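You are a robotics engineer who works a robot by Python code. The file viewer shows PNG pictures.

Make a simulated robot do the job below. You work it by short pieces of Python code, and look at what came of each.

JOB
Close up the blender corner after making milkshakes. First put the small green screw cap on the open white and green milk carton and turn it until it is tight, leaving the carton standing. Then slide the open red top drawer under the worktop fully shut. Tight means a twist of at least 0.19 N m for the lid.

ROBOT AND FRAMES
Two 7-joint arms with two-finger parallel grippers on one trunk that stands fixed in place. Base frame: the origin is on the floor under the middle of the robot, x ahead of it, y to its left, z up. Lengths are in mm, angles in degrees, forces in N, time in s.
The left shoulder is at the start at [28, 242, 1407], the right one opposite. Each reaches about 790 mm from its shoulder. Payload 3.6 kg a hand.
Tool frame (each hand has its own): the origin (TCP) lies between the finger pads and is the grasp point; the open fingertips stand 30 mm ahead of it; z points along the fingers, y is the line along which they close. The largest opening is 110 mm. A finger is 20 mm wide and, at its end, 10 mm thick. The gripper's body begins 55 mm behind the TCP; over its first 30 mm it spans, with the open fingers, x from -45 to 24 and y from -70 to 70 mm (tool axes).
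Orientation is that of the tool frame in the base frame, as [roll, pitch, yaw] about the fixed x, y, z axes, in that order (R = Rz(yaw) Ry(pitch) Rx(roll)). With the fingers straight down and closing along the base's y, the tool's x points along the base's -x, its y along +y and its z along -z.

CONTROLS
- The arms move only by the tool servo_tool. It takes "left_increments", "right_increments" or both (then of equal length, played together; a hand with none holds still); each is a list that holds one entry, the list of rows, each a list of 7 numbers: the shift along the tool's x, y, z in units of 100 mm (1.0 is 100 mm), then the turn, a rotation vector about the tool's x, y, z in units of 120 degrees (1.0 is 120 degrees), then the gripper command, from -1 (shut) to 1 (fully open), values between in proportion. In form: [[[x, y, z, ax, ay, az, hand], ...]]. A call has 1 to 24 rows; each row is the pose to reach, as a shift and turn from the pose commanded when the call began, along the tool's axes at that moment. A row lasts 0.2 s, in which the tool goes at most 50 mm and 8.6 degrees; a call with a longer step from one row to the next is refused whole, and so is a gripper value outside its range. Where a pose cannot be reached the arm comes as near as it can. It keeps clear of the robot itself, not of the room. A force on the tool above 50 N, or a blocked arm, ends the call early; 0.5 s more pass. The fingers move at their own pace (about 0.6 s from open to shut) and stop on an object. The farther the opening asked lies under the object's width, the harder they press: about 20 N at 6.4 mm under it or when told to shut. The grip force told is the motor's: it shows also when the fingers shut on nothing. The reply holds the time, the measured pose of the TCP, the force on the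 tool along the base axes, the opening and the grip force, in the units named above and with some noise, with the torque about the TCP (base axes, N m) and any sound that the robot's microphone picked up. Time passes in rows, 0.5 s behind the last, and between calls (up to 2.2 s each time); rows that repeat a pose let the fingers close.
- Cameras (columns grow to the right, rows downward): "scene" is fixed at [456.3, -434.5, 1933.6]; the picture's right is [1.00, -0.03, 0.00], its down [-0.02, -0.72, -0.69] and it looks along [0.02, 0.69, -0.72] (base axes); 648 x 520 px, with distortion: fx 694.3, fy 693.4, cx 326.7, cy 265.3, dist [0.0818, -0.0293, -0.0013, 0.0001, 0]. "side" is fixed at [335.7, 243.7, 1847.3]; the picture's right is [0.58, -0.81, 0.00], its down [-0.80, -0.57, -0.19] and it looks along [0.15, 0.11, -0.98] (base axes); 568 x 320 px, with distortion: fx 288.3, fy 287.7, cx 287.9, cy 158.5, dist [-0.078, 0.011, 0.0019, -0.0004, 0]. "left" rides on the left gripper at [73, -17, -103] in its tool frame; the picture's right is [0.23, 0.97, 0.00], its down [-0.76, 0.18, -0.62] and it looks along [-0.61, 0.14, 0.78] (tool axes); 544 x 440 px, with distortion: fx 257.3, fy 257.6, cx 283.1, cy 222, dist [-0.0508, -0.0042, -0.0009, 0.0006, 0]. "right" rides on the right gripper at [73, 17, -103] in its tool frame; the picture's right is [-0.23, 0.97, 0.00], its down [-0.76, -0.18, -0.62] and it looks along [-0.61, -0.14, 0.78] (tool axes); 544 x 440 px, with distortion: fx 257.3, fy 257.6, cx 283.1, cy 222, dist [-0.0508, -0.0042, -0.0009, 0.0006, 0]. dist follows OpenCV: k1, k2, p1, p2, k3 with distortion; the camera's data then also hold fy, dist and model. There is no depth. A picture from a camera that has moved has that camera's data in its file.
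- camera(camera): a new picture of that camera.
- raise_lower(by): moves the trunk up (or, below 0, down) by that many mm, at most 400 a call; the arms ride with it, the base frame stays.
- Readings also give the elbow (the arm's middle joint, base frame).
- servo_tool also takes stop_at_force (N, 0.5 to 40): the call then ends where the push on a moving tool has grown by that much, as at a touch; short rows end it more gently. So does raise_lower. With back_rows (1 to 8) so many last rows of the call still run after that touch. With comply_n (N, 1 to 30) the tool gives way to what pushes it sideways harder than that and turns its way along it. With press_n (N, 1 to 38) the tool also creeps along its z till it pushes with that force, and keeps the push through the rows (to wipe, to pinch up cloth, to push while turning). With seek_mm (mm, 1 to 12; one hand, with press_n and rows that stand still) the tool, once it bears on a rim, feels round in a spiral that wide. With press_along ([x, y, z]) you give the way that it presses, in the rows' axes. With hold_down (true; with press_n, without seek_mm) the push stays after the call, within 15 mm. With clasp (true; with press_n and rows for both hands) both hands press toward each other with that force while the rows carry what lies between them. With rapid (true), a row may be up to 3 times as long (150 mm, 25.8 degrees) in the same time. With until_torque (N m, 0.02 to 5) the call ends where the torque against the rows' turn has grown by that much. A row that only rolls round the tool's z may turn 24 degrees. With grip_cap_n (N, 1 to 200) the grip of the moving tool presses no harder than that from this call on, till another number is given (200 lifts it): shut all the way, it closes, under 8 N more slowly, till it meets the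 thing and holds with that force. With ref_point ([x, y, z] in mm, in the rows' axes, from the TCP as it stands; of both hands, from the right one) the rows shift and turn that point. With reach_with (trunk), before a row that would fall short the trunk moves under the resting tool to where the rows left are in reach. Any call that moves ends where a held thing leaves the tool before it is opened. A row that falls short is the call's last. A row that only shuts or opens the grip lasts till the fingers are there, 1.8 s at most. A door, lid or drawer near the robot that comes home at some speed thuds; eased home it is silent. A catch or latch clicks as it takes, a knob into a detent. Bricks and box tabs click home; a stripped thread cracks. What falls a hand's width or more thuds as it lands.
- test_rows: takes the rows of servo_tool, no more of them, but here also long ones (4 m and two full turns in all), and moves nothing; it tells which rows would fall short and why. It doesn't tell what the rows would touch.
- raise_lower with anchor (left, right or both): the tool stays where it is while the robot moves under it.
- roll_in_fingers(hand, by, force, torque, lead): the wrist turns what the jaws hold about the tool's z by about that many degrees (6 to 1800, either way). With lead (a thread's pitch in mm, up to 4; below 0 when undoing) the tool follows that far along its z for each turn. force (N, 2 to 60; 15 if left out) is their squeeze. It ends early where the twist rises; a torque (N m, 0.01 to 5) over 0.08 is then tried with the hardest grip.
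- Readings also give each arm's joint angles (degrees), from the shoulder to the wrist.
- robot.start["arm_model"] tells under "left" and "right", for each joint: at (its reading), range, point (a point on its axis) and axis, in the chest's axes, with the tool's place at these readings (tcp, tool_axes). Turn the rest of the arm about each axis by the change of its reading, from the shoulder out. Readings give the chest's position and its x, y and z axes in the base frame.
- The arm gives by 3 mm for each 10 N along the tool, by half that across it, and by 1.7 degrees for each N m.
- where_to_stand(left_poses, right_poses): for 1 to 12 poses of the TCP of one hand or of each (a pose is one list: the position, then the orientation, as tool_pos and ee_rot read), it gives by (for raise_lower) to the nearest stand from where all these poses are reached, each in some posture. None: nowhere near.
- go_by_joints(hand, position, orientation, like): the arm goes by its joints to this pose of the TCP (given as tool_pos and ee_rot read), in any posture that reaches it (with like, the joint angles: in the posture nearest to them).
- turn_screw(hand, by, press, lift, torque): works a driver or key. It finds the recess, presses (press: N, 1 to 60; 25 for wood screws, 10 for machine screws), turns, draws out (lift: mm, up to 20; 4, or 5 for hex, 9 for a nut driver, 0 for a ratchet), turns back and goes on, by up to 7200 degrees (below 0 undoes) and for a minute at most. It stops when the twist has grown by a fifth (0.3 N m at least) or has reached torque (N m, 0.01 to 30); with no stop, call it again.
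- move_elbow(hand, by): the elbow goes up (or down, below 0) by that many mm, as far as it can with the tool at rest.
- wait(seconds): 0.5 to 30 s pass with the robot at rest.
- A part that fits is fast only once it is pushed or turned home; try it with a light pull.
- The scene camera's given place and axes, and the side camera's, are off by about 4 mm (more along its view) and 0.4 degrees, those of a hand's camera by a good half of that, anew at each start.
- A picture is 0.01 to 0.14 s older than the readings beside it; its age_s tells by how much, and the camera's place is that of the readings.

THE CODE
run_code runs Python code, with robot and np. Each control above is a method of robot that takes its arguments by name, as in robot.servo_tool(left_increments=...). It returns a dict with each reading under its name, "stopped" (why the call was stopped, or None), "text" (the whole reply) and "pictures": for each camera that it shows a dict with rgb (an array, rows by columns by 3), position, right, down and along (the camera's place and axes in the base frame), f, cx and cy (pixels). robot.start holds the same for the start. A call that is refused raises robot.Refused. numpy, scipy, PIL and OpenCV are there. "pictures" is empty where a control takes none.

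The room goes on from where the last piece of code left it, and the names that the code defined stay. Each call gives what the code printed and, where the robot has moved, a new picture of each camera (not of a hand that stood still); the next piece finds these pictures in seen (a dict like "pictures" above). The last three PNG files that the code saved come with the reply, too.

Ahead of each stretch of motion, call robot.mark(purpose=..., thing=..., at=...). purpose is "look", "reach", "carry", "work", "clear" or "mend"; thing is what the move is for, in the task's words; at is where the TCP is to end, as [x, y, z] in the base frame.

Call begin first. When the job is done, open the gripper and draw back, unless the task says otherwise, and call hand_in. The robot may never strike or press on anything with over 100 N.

Request:
begin()

```text
The code runs in /workdir/runs/start0.
t: 0.0
left_tool_pos: [378.3, 425.6, 1186.2]
left_ee_rot: [179.9, 0.0, 180.0]
left_force: [-0.4, 0.2, -0.2]
left_moment: [0.02, -0.03, 0.0]
left_gripper_width: 109.9
left_finger_force: 0.0
left_joint angles: [40.4, 73.5, -35.7, 108.9, 121.3, -121.8, 70.2]
left_elbow: [114.8, 536.2, 1340.5]
right_tool_pos: [406.6, 69.2, 1263.4]
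right_ee_rot: [179.9, -0.1, 179.9]
right_force: [-0.3, 0.1, 0.2]
right_moment: [-0.03, 0.02, -0.03]
right_gripper_width: 110.0
right_finger_force: 0.1
right_joint angles: [97.9, 0.0, -89.7, 82.1, -119.4, 111.2, -133.9]
right_elbow: [335.4, -211.7, 1440.5]
trunk travel left (down, up): [-520.0, 243.0]
chest position: [8.4, 0.3, 1407.1]
chest axes: [[0.9998, -0.0002, -0.0222], [0.0002, 1.0, -0.0002], [0.0222, 0.0002, 0.9998]]
at 0 s; pictures: scene, right, left, side
```

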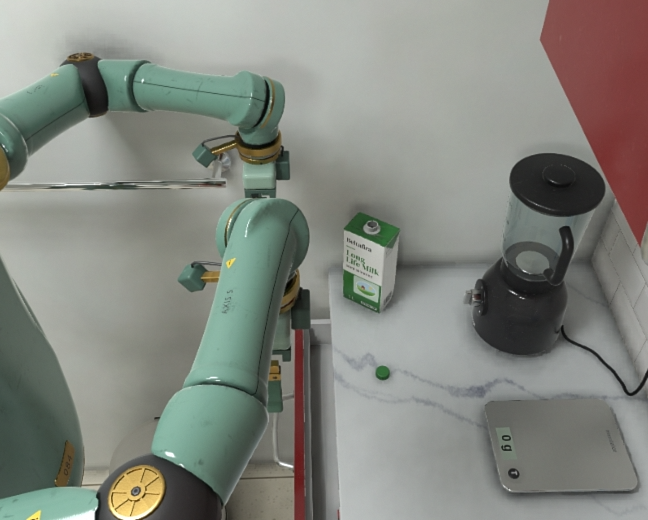

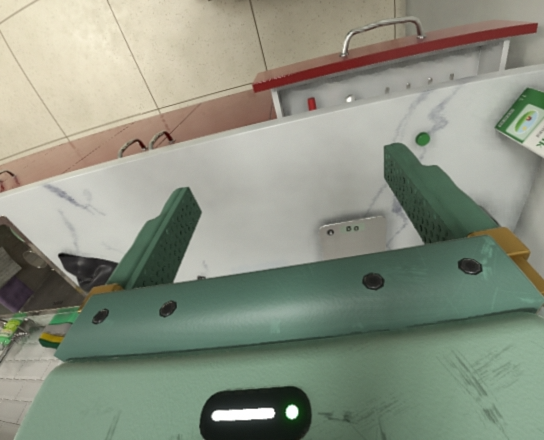

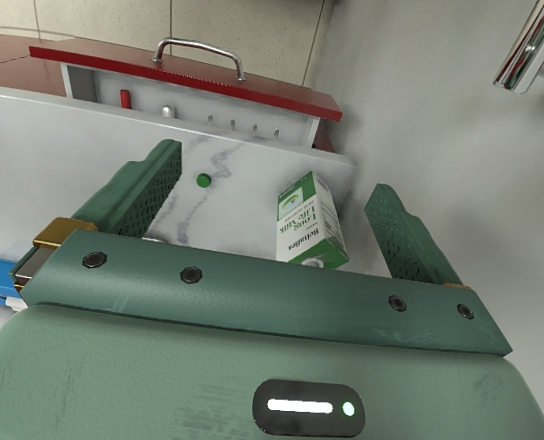

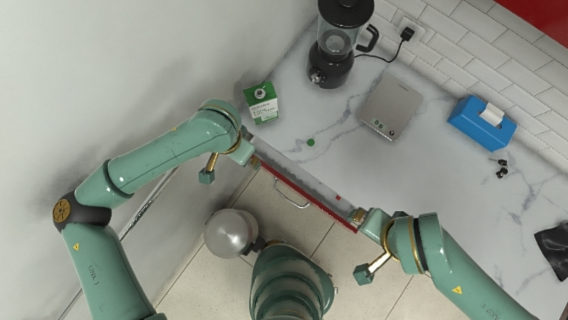

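```python
import cv2, json
from PIL import Image
S=robot.start
print(S.keys())
for k,v in S['pictures'].items():
    print(k,{a:(b if a!='rgb' else b.shape) for a,b in v.items()})
print(S['arm_model'])
print(S['text'])
def crop(p,box,s,name):
    im=Image.fromarray(p['rgb']).crop(box)
    im=im.resize((im.width*s,im.height*s),Image.BICUBIC); im.save(name)
P0=S['pictures']
crop(P0['scene'],(310,190,440,400),5,'a.png')
crop(P0['side'],(220,60,380,240),5,'b.png')
crop(P0['left'],(170,140,380,290),5,'c.png')
```

```text
dict_keys(['stopped', 'text', 't', 'left_tool_pos', 'left_ee_rot', 'left_force', 'left_moment', 'left_gripper_width', 'left_finger_force', 'left_joint angles', 'left_elbow', 'right_tool_pos', 'right_ee_rot', 'right_force', 'right_moment', 'right_gripper_width', 'right_finger_force', 'right_joint angles', 'right_elbow', 'trunk travel left (down, up)', 'chest position', 'chest axes', 'pictures', 'arm_model'])
scene {'position': array([ 456.3, -434.5, 1933.6]), 'right': array([ 0.9996, -0.0288,  0.    ]), 'down': array([-0.0209, -0.7234, -0.6901]), 'along': array([ 0.0199,  0.6898, -0.7237]), 'f': 694.3, 'cx': 326.7, 'cy': 265.3, 'fy': 693.4, 'dist': array([ 0.0818, -0.0293, -0.0013,  0.0001,  0.    ]), 'model': 'radial', 'age_s': 0.122, 'rgb': (520, 648, 3)}
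right {'position': array([ 333. ,   85.1, 1366. ]), 'right': array([0.2295, 0.9733, 0.    ]), 'down': array([ 0.7622, -0.1797,  0.6219]), 'along': array([ 0.6052, -0.1427, -0.7832]), 'f': 257.3, 'cx': 283.1, 'cy': 222.0, 'fy': 257.6, 'dist': array([-0.0508, -0.0042, -0.0009,  0.0006,  0.    ]), 'model': 'radial', 'age_s': 0.108, 'rgb': (440, 544, 3)}
left {'position': array([ 306. ,  410. , 1290.3]), 'right': array([-2.288e-01,  9.735e-01, -7.000e-04]), 'down': array([0.7624, 0.1796, 0.6217]), 'along': array([ 0.6053,  0.1417, -0.7833]), 'f': 257.3, 'cx': 283.1, 'cy': 222.0, 'fy': 257.6, 'dist': array([-0.0508, -0.0042, -0.0009,  0.0006,  0.    ]), 'model': 'radial', 'age_s': 0.104, 'rgb': (440, 544, 3)}
side {'position': array([ 335.7,  243.7, 1847.3]), 'right': array([ 0.5848, -0.8112,  0.    ]), 'down': array([-0.7967, -0.5743, -0.1883]), 'along': array([ 0.1528,  0.1101, -0.9821]), 'f': 288.3, 'cx': 287.9, 'cy': 158.5, 'fy': 287.7, 'dist': array([-0.078 ,  0.011 ,  0.0019, -0.0004,  0.    ]), 'model': 'radial', 'age_s': 0.128, 'rgb': (320, 568, 3)}
{'left': {'at': [40.35, 73.48, -35.71, 108.9, 121.26, -121.8, 70.17], 'range': [[-66.0, 170.0], [-23.0, 147.0], [-147.0, 147.0], [2.0, 144.0], [-164.0, 164.0], [-164.0, 164.0], [-172.0, 172.0]], 'point': [[19.4, 173.3, 0.3], [19.4, 241.4, 0.3], [36.7, 331.1, -19.9], [105.5, 535.7, -64.3], [199.9, 517.5, -54.2], [370.0, 425.9, -22.0], [371.2, 425.9, -77.0]], 'axis': [[0.0, -1.0, -0.0002], [0.7618, -0.0002, 0.6478], [-0.1841, -0.9588, 0.2163], [0.0597, -0.2306, -0.9712], [-0.8686, 0.4675, -0.1644], [-0.8254, -0.2943, 0.4818], [-0.0223, -0.0002, 0.9998]], 'slides': [False, False, False, False, False, False, False], 'tcp': [374.2, 426.0, -211.9], 'tool_axes': [[-0.9998, -0.0005, -0.0223], [-0.0005, 1.0, 0.0001], [0.0223, 0.0002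, -0.9998]]}, 'right': {'at': [97.94, 0.02, -89.69, 82.09, -119.44, 111.15, -133.86], 'range': [[-66.0, 170.0], [-23.0, 147.0], [-147.0, 147.0], [2.0, 144.0], [-164.0, 164.0], [-164.0, 164.0], [-172.0, 172.0]], 'point': [[19.4, -174.0, 0.2], [19.4, -242.0, 0.2], [112.1, -242.1, 13.2], [328.4, -213.0, 43.6], [369.6, -125.8, 49.9], [396.2, 68.2, 54.7], [397.3, 68.3, -0.3]], 'axis': [[0.0, -1.0, -0.0002], [0.1386, 0.0002, -0.9903], [0.9903, -0.0004, 0.1386], [-0.1386, -0.0057, 0.9903], [0.1359, 0.9904, 0.0248], [-0.6128, 0.6019, -0.512], [0.0207, 0.0015, -0.9998]], 'slides': [False, False, False, False, False, False, False], 'tcp': [400.1, 68.5, -135.3], 'tool_axes': [[-0.9998, 0.0019, -0.0207], [0.0018, 1.0, 0.0016], [0.0207, 0.0015, -0.9998]]}}
t: 0.0
left_tool_pos: [378.3, 425.6, 1186.2]
left_ee_rot: [179.9, 0.0, 180.0]
left_force: [-0.4, 0.2, -0.2]
left_moment: [0.02, -0.03, 0.0]
left_gripper_width: 109.9
left_finger_force: 0.0
left_joint angles: [40.4, 73.5, -35.7, 108.9, 121.3, -121.8, 70.2]
left_elbow: [114.8, 536.2, 1340.5]
right_tool_pos: [406.6, 69.2, 1263.4]
right_ee_rot: [179.9, -0.1, 179.9]
right_force: [-0.3, 0.1, 0.2]
right_moment: [-0.03, 0.02, -0.03]
right_gripper_width: 110.0
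right_finger_force: 0.1
right_joint angles: [97.9, 0.0, -89.7, 82.1, -119.4, 111.2, -133.9]
right_elbow: [335.4, -211.7, 1440.5]
trunk travel left (down, up): [-520.0, 243.0]
chest position: [8.4, 0.3, 1407.1]
chest axes: [[0.9998, -0.0002, -0.0222], [0.0002, 1.0, -0.0002], [0.0222, 0.0002, 0.9998]]
at 0 s; pictures: a.png, b.png, c.png
```

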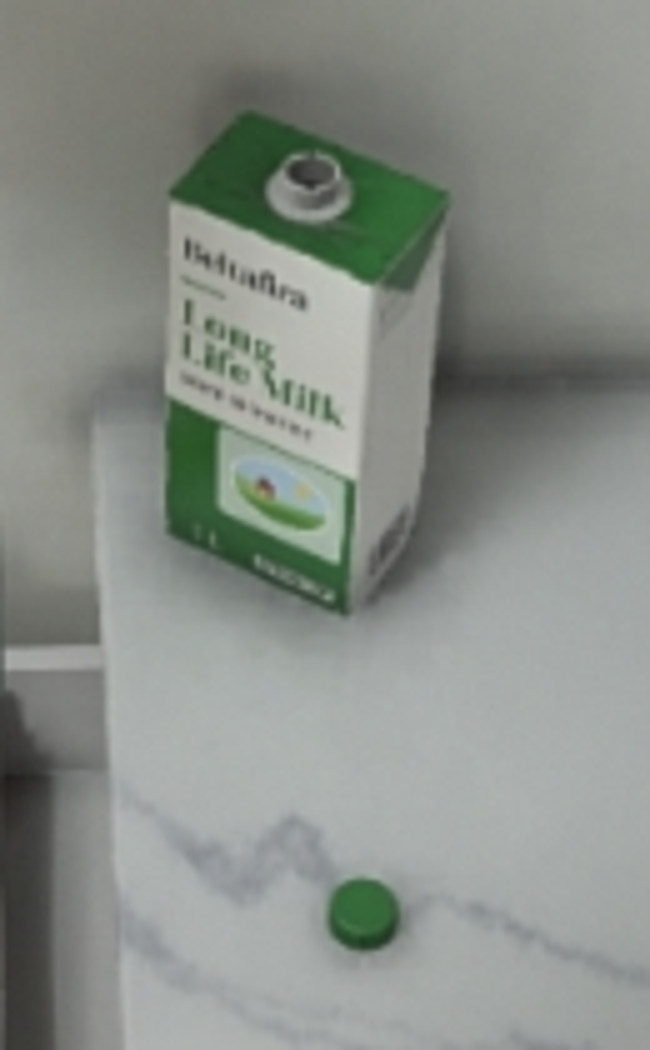

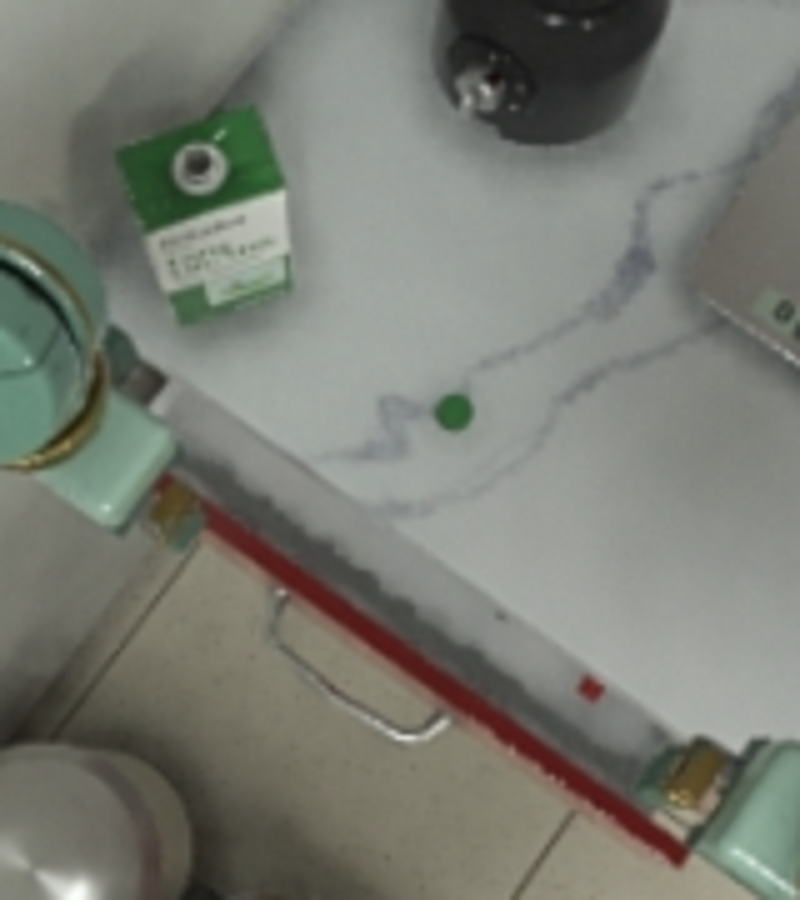

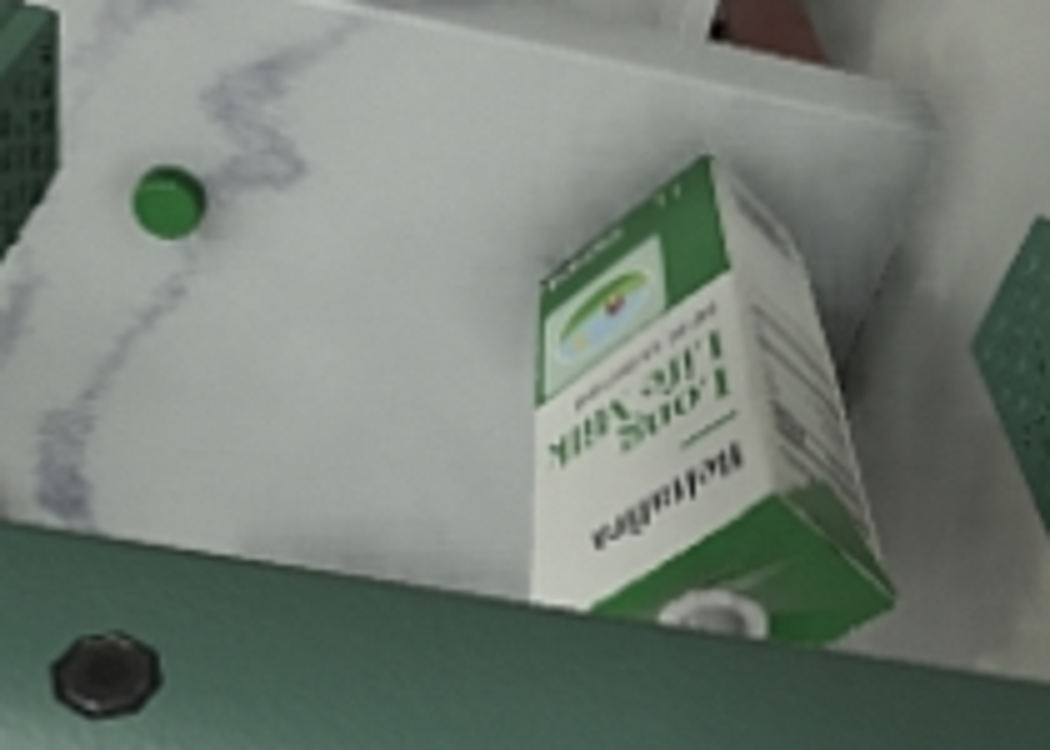

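```python
from scipy.spatial.transform import Rotation as Rot
def Kd(p):
    return np.array([[p['f'],0,p['cx']],[0,p.get('fy',p['f']),p['cy']],[0,0,1.]]),np.array(p.get('dist',np.zeros(5)),float)
def Rc(p):
    return np.array([p['right'],p['down'],p['along']]).T
def ray(p,uv):
    K,d=Kd(p)
    x=cv2.undistortPointsIter(np.array([[uv]],float),K,d,None,None,(3,100,1e-9))[0,0]
    v=Rc(p)@np.array([x[0],x[1],1.]); return np.array(p['position'],float),v/np.linalg.norm(v)
def proj(p,X):
    K,d=Kd(p); X=np.atleast_2d(np.array(X,float))
    Xc=(X-p['position'])@Rc(p)
    return cv2.projectPoints(Xc,np.zeros(3),np.zeros(3),K,d)[0][:,0]
def tri(obs):
    A=np.zeros((3,3));b=np.zeros(3)
    for p,uv in obs:
        o,v=ray(p,uv);M=np.eye(3)-np.outer(v,v);A+=M;b+=M@o
    X=np.linalg.solve(A,b)
    return X.round(1),[ (proj(p,X)[0]-uv).round(1).tolist() for p,uv in obs]
def onz(p,uv,z):
    o,v=ray(p,uv);return (o+v*(z-o[2])/v[2]).round(1)
def cc(box,s,xy): return (box[0]+(xy[0]+.5)/s-.5,box[1]+(xy[1]+.5)/s-.5)
A=lambda x,y:(P0['scene'],cc((310,190),5,(x,y)))
B=lambda x,y:(P0['side'],cc((220,60),5,(x,y)))
C=lambda x,y:(P0['left'],cc((170,140),5,(x,y)))
print('cap',tri([A(363,907),B(454,411),C(167,208),(P0['right'],(423,139.5))]))
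print('neck',tri([A(311,170),B(198,160)]), tri([A(311,170),B(198,160),C(722,622)]))
print('top front-left',tri([A(170,197),B(145,232),C(778,493)]))
print('top front-right',tri([A(372,285),B(286,187)]))
print('top back-right',tri([A(449,195),B(255,104)]))
print('top back-left',tri([A(247,111),B(116,153),C(893,600)]))
print('bot front-left',tri([A(166,533),B(181,323),C(709,155)]))
print('bot front-right',tri([A(346,616),B(293,290),C(541,281)]))
crop(P0['right'],(240,0,544,170),4,'a.png')
crop(P0['left'],(10,20,380,180),4,'b.png')
crop(P0['scene'],(240,280,380,520),4,'c.png')
```

```text
cap (array([582.8, 319.9, 855. ]), [[0.4, -1.3], [0.8, 1.6], [2.4, 1.6], [-0.7, -0.2]])
neck (array([ 572.1,  521.3, 1044.2]), [[1.9, -0.9], [-0.4, 1.2]]) (array([ 572.,  522., 1038.]), [[1.6, 1.3], [-0.4, 1.9], [2.3, 3.3]])
top front-left (array([ 519.8,  520.8, 1032.2]), [[2.1, -0.9], [0.2, 1.7], [1.6, 0.4]])
top front-right (array([ 592. ,  471.5, 1032.4]), [[2.2, -1.0], [-0.5, 1.4]])
top back-right (array([ 625.1,  519.1, 1032.3]), [[2.1, -1.0], [-0.4, 1.3]])
top back-left (array([ 550.8,  566.5, 1033.4]), [[1.6, -0.6], [0.2, 1.3], [1.4, 0.3]])
bot front-left (array([521.8, 521.3, 837.3]), [[2.0, -0.5], [0.3, 2.2], [2.1, 1.6]])
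bot front-right (array([590.7, 469.4, 842.2]), [[1.1, -0.2], [0.4, 1.7], [1.9, 1.6]])
at 0 s; pictures: a.png, b.png, c.png
```

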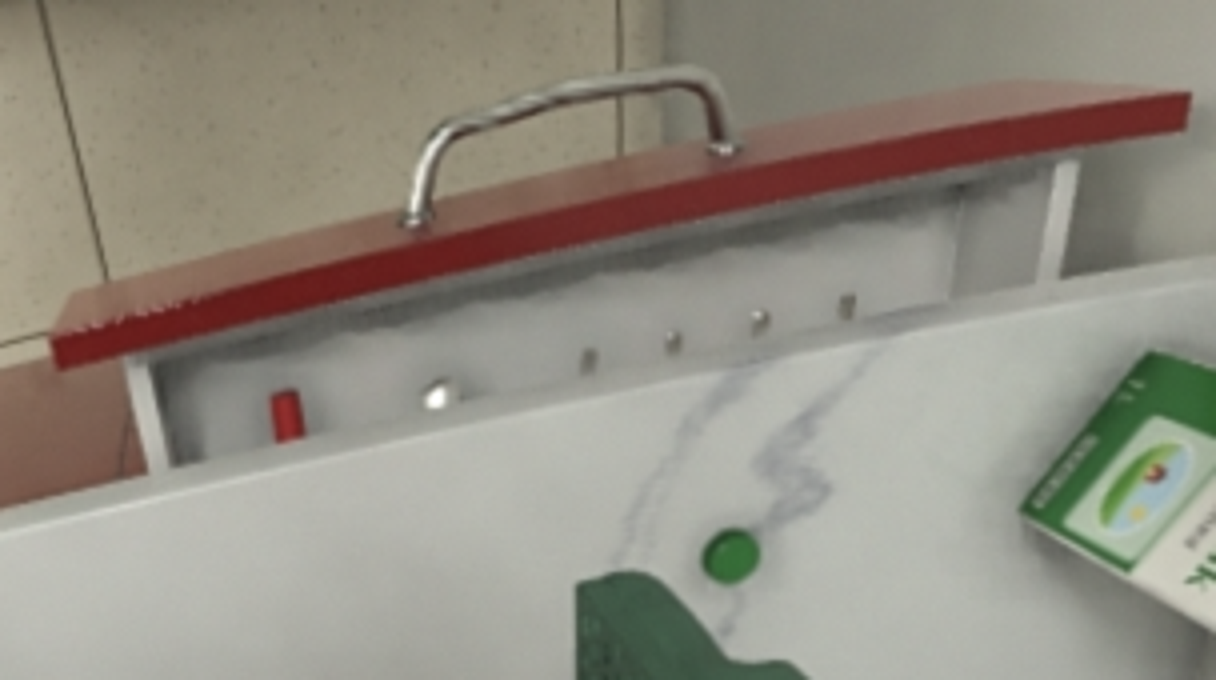

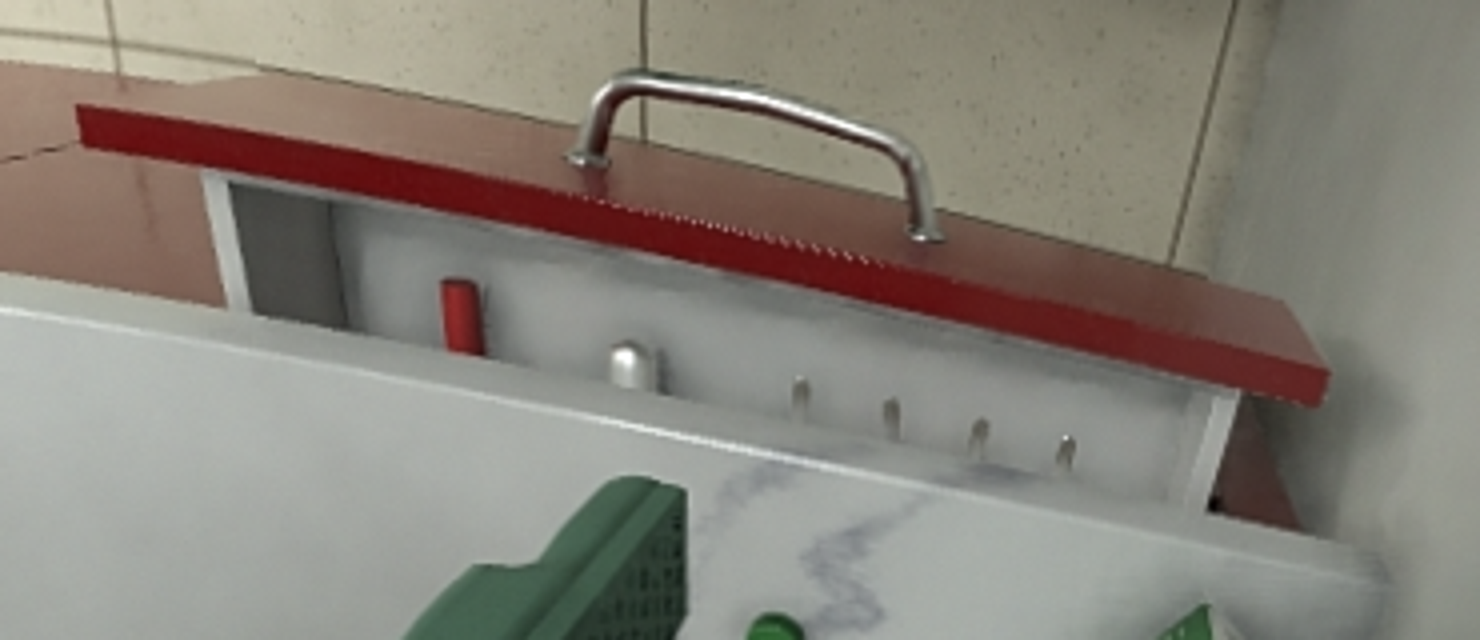

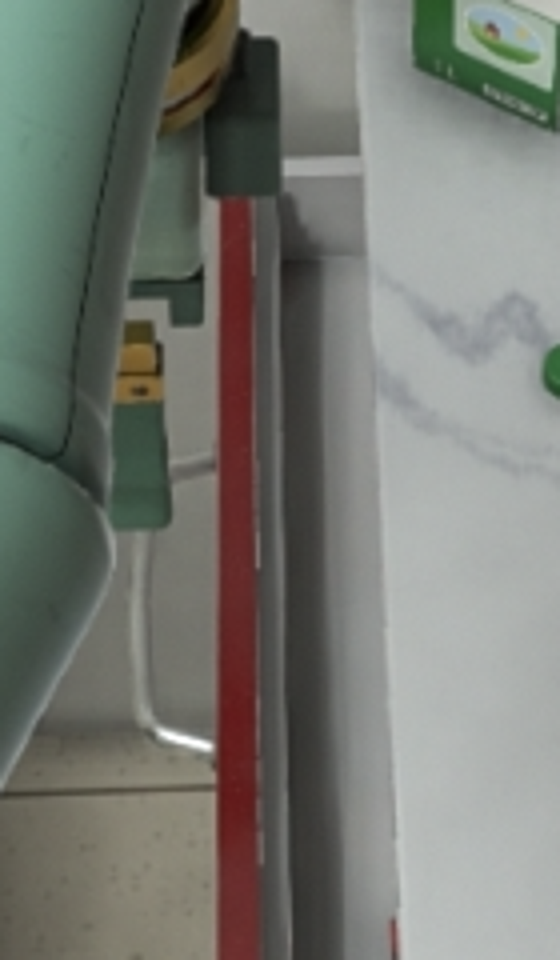

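```python
Rr=lambda x,y:(P0['right'],cc((240,0),4,(x,y)))
L=lambda x,y:(P0['left'],cc((10,20),4,(x,y)))
Sc=lambda x,y:(P0['scene'],cc((240,280),4,(x,y)))
print('front top outer right',tri([Rr(51,337),L(76,105),B(680,868)]))
print('front top inner right',tri([Rr(58,370),L(80,146)]))
print('front top outer left',tri([Rr(1191,92),L(1331,372)]))
print('front top inner left',tri([Rr(1186,129),L(1321,407)]))
print('front bot outer left',tri([Rr(1012,80),L(1284,301)]))
print('handle foot R',tri([Rr(415,220),L(587,159)]))
print('handle foot L',tri([Rr(722,150),L(925,236)]))
print('handle cornerR',tri([Rr(443,131),L(622,82),B(408,738),Sc(145,730)]))
print('handle cornerL',tri([Rr(702,77),L(903,149),B(272,640)]))
print('carton bl',tri([Rr(1149,350),C(709,155)]))
print('carton br',tri([Rr(1020,511),C(541,281)]))
print('cap',tri([Rr(733,559),C(167,208)]))
print('vein',tri([Rr(828,490),C(300,168),A(297,820),B(385,400)]))
for z in (835,840,845):
  print(z,'edge',[onz(*q,z) for q in (L(0,310),L(800,455),L(1380,580),Rr(0,535),Rr(1200,283),A(95,390),A(125,1040))])
  print('wall',[onz(*q,z) for q in (A(640,380),C(870,310),B(280,20))])
print('rail end',tri([(P0['scene'],(225,183)),(P0['left'],(508,88))]))
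print('blender knob',tri([(P0['scene'],(470,297)),B(480,90)]))
print('blender lid',tri([(P0['scene'],(559,173)),(P0['side'],(347,-2))]))
print('scale corner',tri([(P0['scene'],(486,402)),B(700,285)]))
```

```text
front top outer right (array([413.7,   7.8, 817.5]), [[1.4, 0.3], [1.2, 2.3], [0.2, 1.8]])
front top inner right (array([427. ,   4.2, 817.4]), [[-0.1, -0.3], [0.1, 0.3]])
front top outer left (array([411.3, 542.8, 813.4]), [[-0.2, -1.8], [-0.3, 1.9]])
front top inner left (array([427.3, 544.3, 812.3]), [[-0.2, -1.8], [-0.3, 1.9]])
front bot outer left (array([410.8, 541.1, 679.8]), [[-0.2, -1.8], [-0.3, 1.8]])
handle foot R (array([410. , 193.7, 747. ]), [[-0.2, -1.1], [0.1, 1.2]])
handle foot L (array([410.6, 351.1, 743.3]), [[-0.2, -1.3], [-0.1, 1.4]])
handle cornerR (array([379.2, 210.4, 730.5]), [[-2.2, 1.7], [3.5, 3.0], [0.4, 2.2], [-0.0, -3.0]])
handle cornerL (array([378.8, 339.6, 747.6]), [[0.5, -0.1], [1.3, 3.5], [0.1, 1.7]])
carton bl (array([514. , 512.8, 855.9]), [[-0.4, -1.6], [-0.1, 1.7]])
carton br (array([582.6, 463.7, 857.4]), [[-0.6, -1.8], [-0.0, 1.9]])
cap (array([577.6, 317. , 862.3]), [[-0.3, -0.9], [0.0, 1.0]])
vein (array([561.2, 367.4, 845.3]), [[-1.8, 0.5], [2.2, 2.4], [0.0, -1.1], [0.1, 1.6]])
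835 edge [array([496.6, -39.8, 835. ]), array([491.2, 318.1, 835. ]), array([488.9, 594.4, 835. ]), array([493.6, -45.8, 835. ]), array([496.3, 550.9, 835. ]), array([490.4, 605.6, 835. ]), array([491.3, 274.4, 835. ])]
wall [array([728.2, 604.7, 835. ]), array([574.4, 605.1, 835. ]), array([768.7, 614.2, 835. ])]
840 edge [array([494.5, -34.9, 840. ]), array([489.2, 319.1, 840. ]), array([486.9, 592.3, 840. ]), array([492.1, -44.6, 840. ]), array([494.8, 546.6, 840. ]), array([490.3, 600.9, 840. ]), array([491.2, 271.2, 840. ])]
wall [array([727., 600., 840.]), array([571.4, 603. , 840. ]), array([766.6, 612.4, 840. ])]
845 edge [array([492.4, -29.9, 845. ]), array([487.2, 320.1, 845. ]), array([484.9, 590.3, 845. ]), array([490.6, -43.3, 845. ]), array([493.3, 542.2, 845. ]), array([490.1, 596.1, 845. ]), array([491. , 267.9, 845. ])]
wall [array([725.8, 595.2, 845. ]), array([568.5, 600.9, 845. ]), array([764.4, 610.5, 845. ])]
rail end (array([ 300.8,  550.6, 1122.7]), [[0.4, -0.2], [0.1, -1.3]])
blender knob (array([760.2, 434. , 929.7]), [[2.5, -1.4], [-0.5, 1.5]])
blender lid (array([ 853.9,  433.6, 1227.5]), [[1.5, -1.2], [-0.3, 1.1]])
scale corner (array([758.6, 234.4, 873.8]), [[0.9, -0.4], [-0.2, 0.4]])
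at 0 s; pictures: none, as the robot has not moved
```

```python
from scipy.optimize import least_squares
pts={'cap':[A(363,907),B(454,411),C(167,208),Rr(733,559)],
'neck':[A(311,170),B(198,160)],
'tfl':[A(170,197),B(145,232),C(778,493)],'tfr':[A(372,285),B(286,187)],'tbr':[A(449,195),B(255,104)],
'tbl':[A(247,111),B(116,153),C(893,600)],
'bfl':[A(166,533),B(181,323),C(709,155),Rr(1149,350)],'bfr':[A(346,616),B(293,290),C(541,281),Rr(1020,511)],
'd1':[Rr(51,337),L(76,105),B(680,868)],'d2':[Rr(58,370),L(80,146)],'d3':[Rr(1191,92),L(1331,372)],'d4':[Rr(1186,129),L(1321,407)],'d5':[Rr(1012,80),L(1284,301)],
'hR':[Rr(415,220),L(587,159)],'hL':[Rr(722,150),L(925,236)],'red':[Rr(284,391),L(458,279),B(585,698)]}
def adj(p,d):
    q=dict(p);R=Rot.from_rotvec(np.radians(d[3:])).as_matrix()
    q['position']=p['position']+d[:3]
    for k in('right','down','along'):q[k]=R@p[k]
    return q
names=['scene','side','left','right']
def nm(p): return [n for n in names if P0[n] is p][0]
keys=list(pts)
x0=np.r_[np.zeros(24),np.concatenate([tri(pts[k])[0] for k in keys])]
sig=np.array([[3,3,3,.3,.3,.3]]*2+[[1.6,1.6,1.6,.17,.17,.17]]*2).ravel()
def res(x):
    cams={n:adj(P0[n],x[6*i:6*i+6]) for i,n in enumerate(names)}
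    r=[x[:24]/sig]
    for j,k in enumerate(keys):
        for p,uv in pts[k]: r.append((proj(cams[nm(p)],x[24+3*j:27+3*j])[0]-uv)/0.4)
    return np.concatenate(r)
s=least_squares(res,x0,loss='soft_l1')
print(s.x[:24].reshape(4,6).round(2), np.sqrt(np.mean(s.fun[24:]**2))*.4)
for j,k in enumerate(keys):print(k,s.x[24+3*j:27+3*j].round(1))
CAM={n:adj(P0[n],s.x[6*i:6*i+6]) for i,n in enumerate(names)}
def rpy(R): return Rot.from_matrix(R).as_euler('xyz',degrees=True)
def Rm(e): return Rot.from_euler('xyz',e,degrees=True).as_matrix()
def frame(z,y):
    z=np.array(z,float);z/=np.linalg.norm(z);y=np.array(y,float);y-=z*(y@z);y/=np.linalg.norm(y)
    return np.array([np.cross(y,z),y,z]).T
def pose(p,R): return [float(v) for v in list(p)+list(rpy(R))]
a=np.radians(55.5)
Rh=frame([np.cos(a),np.sin(a),-0.2],[np.sin(a),-np.cos(a),0])
print(Rh)
Rd=Rm([180,0,180])
for lab,kw in [('R hold',dict(right_poses=[pose([562,505,960],Rh)])),('R cap',dict(right_poses=[pose([580,319,880],Rd)])),('L cap+neck',dict(left_poses=[pose([580,319,880],Rd),pose([570,518,1075],Rd),pose([570,518,1120],Rd)]))]:
    try: print(lab,robot.where_to_stand(**kw)['text'])
    except Exception as e: print(lab,e)
```

```text
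[[-0.36  0.31  0.17  0.2   0.22 -0.1 ]
 [-2.27 -0.83  0.11 -0.39  0.25  0.18]
 [ 0.78  0.32  0.46  0.14 -0.17 -0.16]
 [-0.08 -0.18 -0.55 -0.19  0.08  0.24]] 0.1657033178444731
cap [577.9 317.2 861.9]
neck [ 565.1  511.9 1056.7]
tfl [ 513.6  514.6 1042.8]
tfr [ 584.6  463.1 1044.4]
tbr [ 617.3  510.3 1043.9]
tbl [ 544.4  559.3 1043.7]
bfl [514.8 513.7 853.2]
bfr [584.  464.4 855.2]
d1 [412.7   2.7 811.6]
d2 [428.1   2.1 813.3]
d3 [412.3 545.5 807.2]
d4 [428.3 546.8 806.5]
d5 [412.1 544.4 670.6]
hR [410.9 192.7 741.6]
hL [411.6 351.5 737.3]
red [484.8 113.5 717.8]
[[ 1.11081402e-01  8.24126189e-01  5.55407011e-01]
 [ 1.61624443e-01 -5.66406237e-01  8.08122215e-01]
 [ 9.80580676e-01 -5.46728102e-18 -1.96116135e-01]]
R hold by: None
R cap by: None
L cap+neck by: None
at 0 s; pictures: scene, side
```

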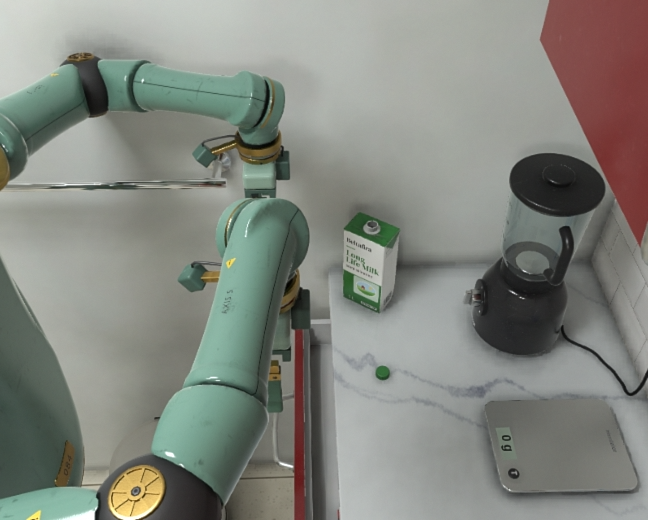

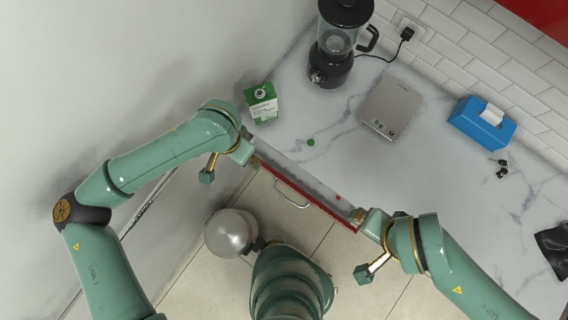

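```python
import time
def wts(lab,**kw):
    t=time.time()
    try: r=robot.where_to_stand(**kw); print(lab,r['text'],round(time.time()-t,1)); return r
    except Exception as e: print(lab,e)
def Rdn(yaw): return Rm([180,0,180+yaw])
for yaw in (0,45,-45,90):
    wts(f'L cap {yaw}',left_poses=[pose([578,317,885],Rdn(yaw))])
    wts(f'L neck {yaw}',left_poses=[pose([565,512,1080],Rdn(yaw))])
for x in (600,620,650,700):
    for z in (880,1080):
        wts(f'L x {x} {z}',left_poses=[pose([x,242,z],Rdn(0))])
```

```text
L cap 0 by: -300.0 0.1
L neck 0 by: -300.0 0.1
L cap 45 by: -300.0 0.1
L neck 45 by: -300.0 0.1
L cap -45 by: -300.0 0.1
L neck -45 by: -300.0 0.1
L cap 90 by: -300.0 0.1
L neck 90 by: -300.0 0.1
L x 600 880 by: -400.0 0.1
L x 600 1080 by: -300.0 0.1
L x 620 880 by: -400.0 0.1
L x 620 1080 by: -300.0 0.1
L x 650 880 by: -500.0 0.1
L x 650 1080 by: -400.0 0.1
L x 700 880 by: -500.0 0.1
L x 700 1080 by: None 0.1
at 0 s; pictures: scene, side
```

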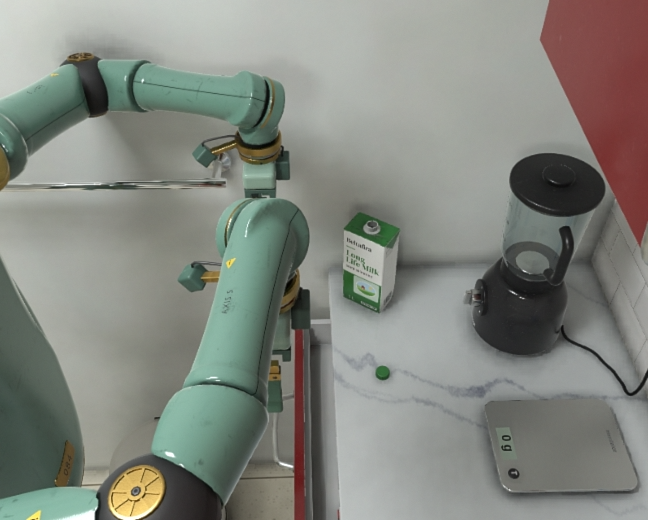

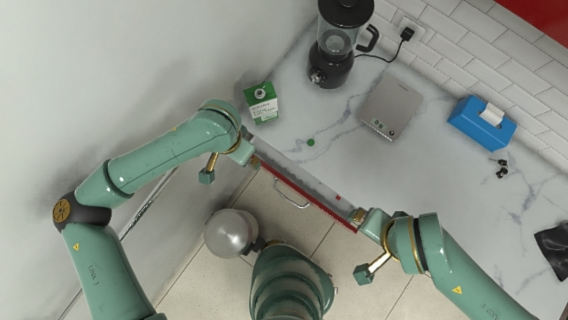

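```python
def w(**kw):
    r=robot.where_to_stand(**kw); return r.get('by')
print('neck column',[(z,w(left_poses=[pose([565,512,z],Rdn(0))])) for z in range(1040,1160,10)])
for z in (800,880,960,1040,1080,1120,1200):
    print('L',z,[(x,w(left_poses=[pose([x,242,z],Rdn(0))])) for x in range(520,800,20)])
for ang in (30,45,55.5):
    a=np.radians(ang)
    Rh=frame([np.cos(a),np.sin(a),0],[np.sin(a),-np.cos(a),0])
    print('R',ang,[(y,w(right_poses=[pose([555,y,950],Rh)])) for y in range(200,520,20)])
print('Rdown',[(y,w(right_poses=[pose([555,y,1090],Rdn(0))])) for y in range(0,300,20)])
```

```text
neck column [(1040, -300.0), (1050, -300.0), (1060, -300.0), (1070, -300.0), (1080, -300.0), (1090, -300.0), (1100, -300.0), (1110, -300.0), (1120, None), (1130, None), (1140, None), (1150, None)]
L 800 [(520, -300.0), (540, -300.0), (560, -300.0), (580, -400.0), (600, -400.0), (620, -400.0), (640, -500.0), (660, -500.0), (680, -500.0), (700, -500.0), (720, -500.0), (740, -500.0), (760, None), (780, None)]
L 880 [(520, -200.0), (540, -300.0), (560, -300.0), (580, -300.0), (600, -400.0), (620, -400.0), (640, -500.0), (660, -500.0), (680, -500.0), (700, -500.0), (720, -500.0), (740, None), (760, None), (780, None)]
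L 960 [(520, -200.0), (540, -200.0), (560, -300.0), (580, -300.0), (600, -400.0), (620, -400.0), (640, -400.0), (660, -400.0), (680, -500.0), (700, -500.0), (720, None), (740, None), (760, None), (780, None)]
L 1040 [(520, -100.0), (540, -200.0), (560, -300.0), (580, -300.0), (600, -300.0), (620, -400.0), (640, -400.0), (660, -400.0), (680, None), (700, None), (720, None), (740, None), (760, None), (780, None)]
L 1080 [(520, -100.0), (540, -200.0), (560, -300.0), (580, -300.0), (600, -300.0), (620, -300.0), (640, -300.0), (660, None), (680, None), (700, None), (720, None), (740, None), (760, None), (780, None)]
L 1120 [(520, -100.0), (540, -200.0), (560, -200.0), (580, -200.0), (600, -200.0), (620, -300.0), (640, None), (660, None), (680, None), (700, None), (720, None), (740, None), (760, None), (780, None)]
L 1200 [(520, -100.0), (540, -100.0), (560, -100.0), (580, -100.0), (600, -100.0), (620, None), (640, None), (660, None), (680, None), (700, None), (720, None), (740, None), (760, None), (780, None)]
code6:10: UserWarning: Gimbal lock detected. Setting third angle to zero since it is not possible to uniquely determine all angles.
  print('R',ang,[(y,w(right_poses=[pose([555,y,950],Rh)])) for y in range(200,520,20)])
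R 30 [(200, -300.0), (220, -400.0), (240, -400.0), (260, -400.0), (280, -500.0), (300, None), (320, None), (340, None), (360, None), (380, None), (400, None), (420, None), (440, None), (460, None), (480, None), (500, None)]
R 45 [(200, -300.0), (220, -300.0), (240, -400.0), (260, -400.0), (280, -400.0), (300, -500.0), (320, -500.0), (340, None), (360, None), (380, None), (400, None), (420, None), (440, None), (460, None), (480, None), (500, None)]
R 55.5 [(200, -300.0), (220, -300.0), (240, -400.0), (260, -400.0), (280, -400.0), (300, -500.0), (320, -500.0), (340, -500.0), (360, None), (380, None), (400, None), (420, None), (440, None), (460, None), (480, None), (500, None)]
Rdown [(0, -300.0), (20, -300.0), (40, -300.0), (60, None), (80, None), (100, None), (120, None), (140, None), (160, None), (180, None), (200, None), (220, None), (240, None), (260, None), (280, None)]
at 0 s; pictures: scene, side
```

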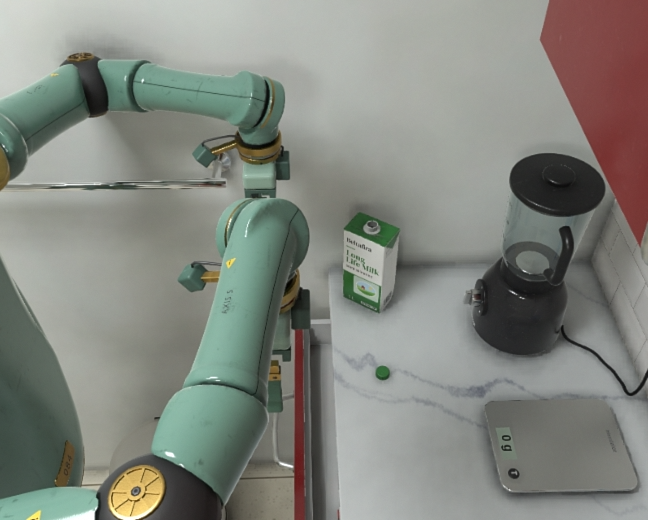

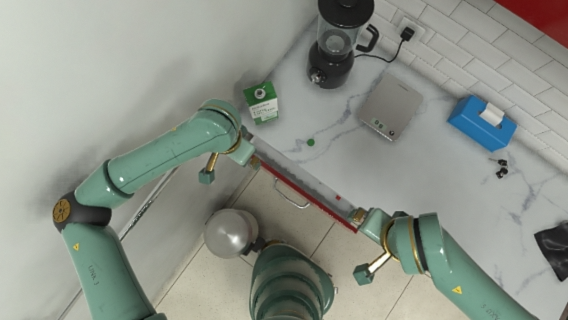

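```python
def avg(cam,n=6):
    ps=[robot.camera(camera=cam)['pictures'][cam] for _ in range(n)]
    p=dict(ps[0]);p['rgb']=np.mean([q['rgb'].astype(float) for q in ps],0).round().astype(np.uint8)
    for k in('position','right','down','along'): p[k]=np.mean([q[k] for q in ps],0)
    return p
PA={n:avg(n) for n in names}
crop(PA['scene'],(160,60,420,420),4,'a.png')
crop(PA['side'],(100,0,420,300),4,'b.png')
crop(PA['left'],(0,0,544,440),2,'c.png')
cs=CAM['scene'];cd=CAM['side'];cl=CAM['left']
for z in (850,853):
  print('edge',onz(cl,L(1380,580)[1],z),onz(cs,A(95,390)[1],z),onz(cs,A(640,380)[1],z),onz(cl,C(870,310)[1],z),onz(cd,B(280,20)[1],z))
print('rail end',tri([(cs,(225,183)),(cl,(508,88))]))
```

```text
edge [486.  589.8 850. ] [487.5 598.9 850. ] [722.6 596.7 850. ] [569.2 600.1 850. ] [752.7 600.9 850. ]
edge [484.8 588.6 853. ] [487.4 596.  853. ] [721.9 593.9 853. ] [567.4 598.8 853. ] [751.4 599.9 853. ]
rail end (array([ 302.6,  534.6, 1143. ]), [[0.5, -0.3], [0.1, -2.2]])
at 0 s; pictures: a.png, b.png, c.png
```

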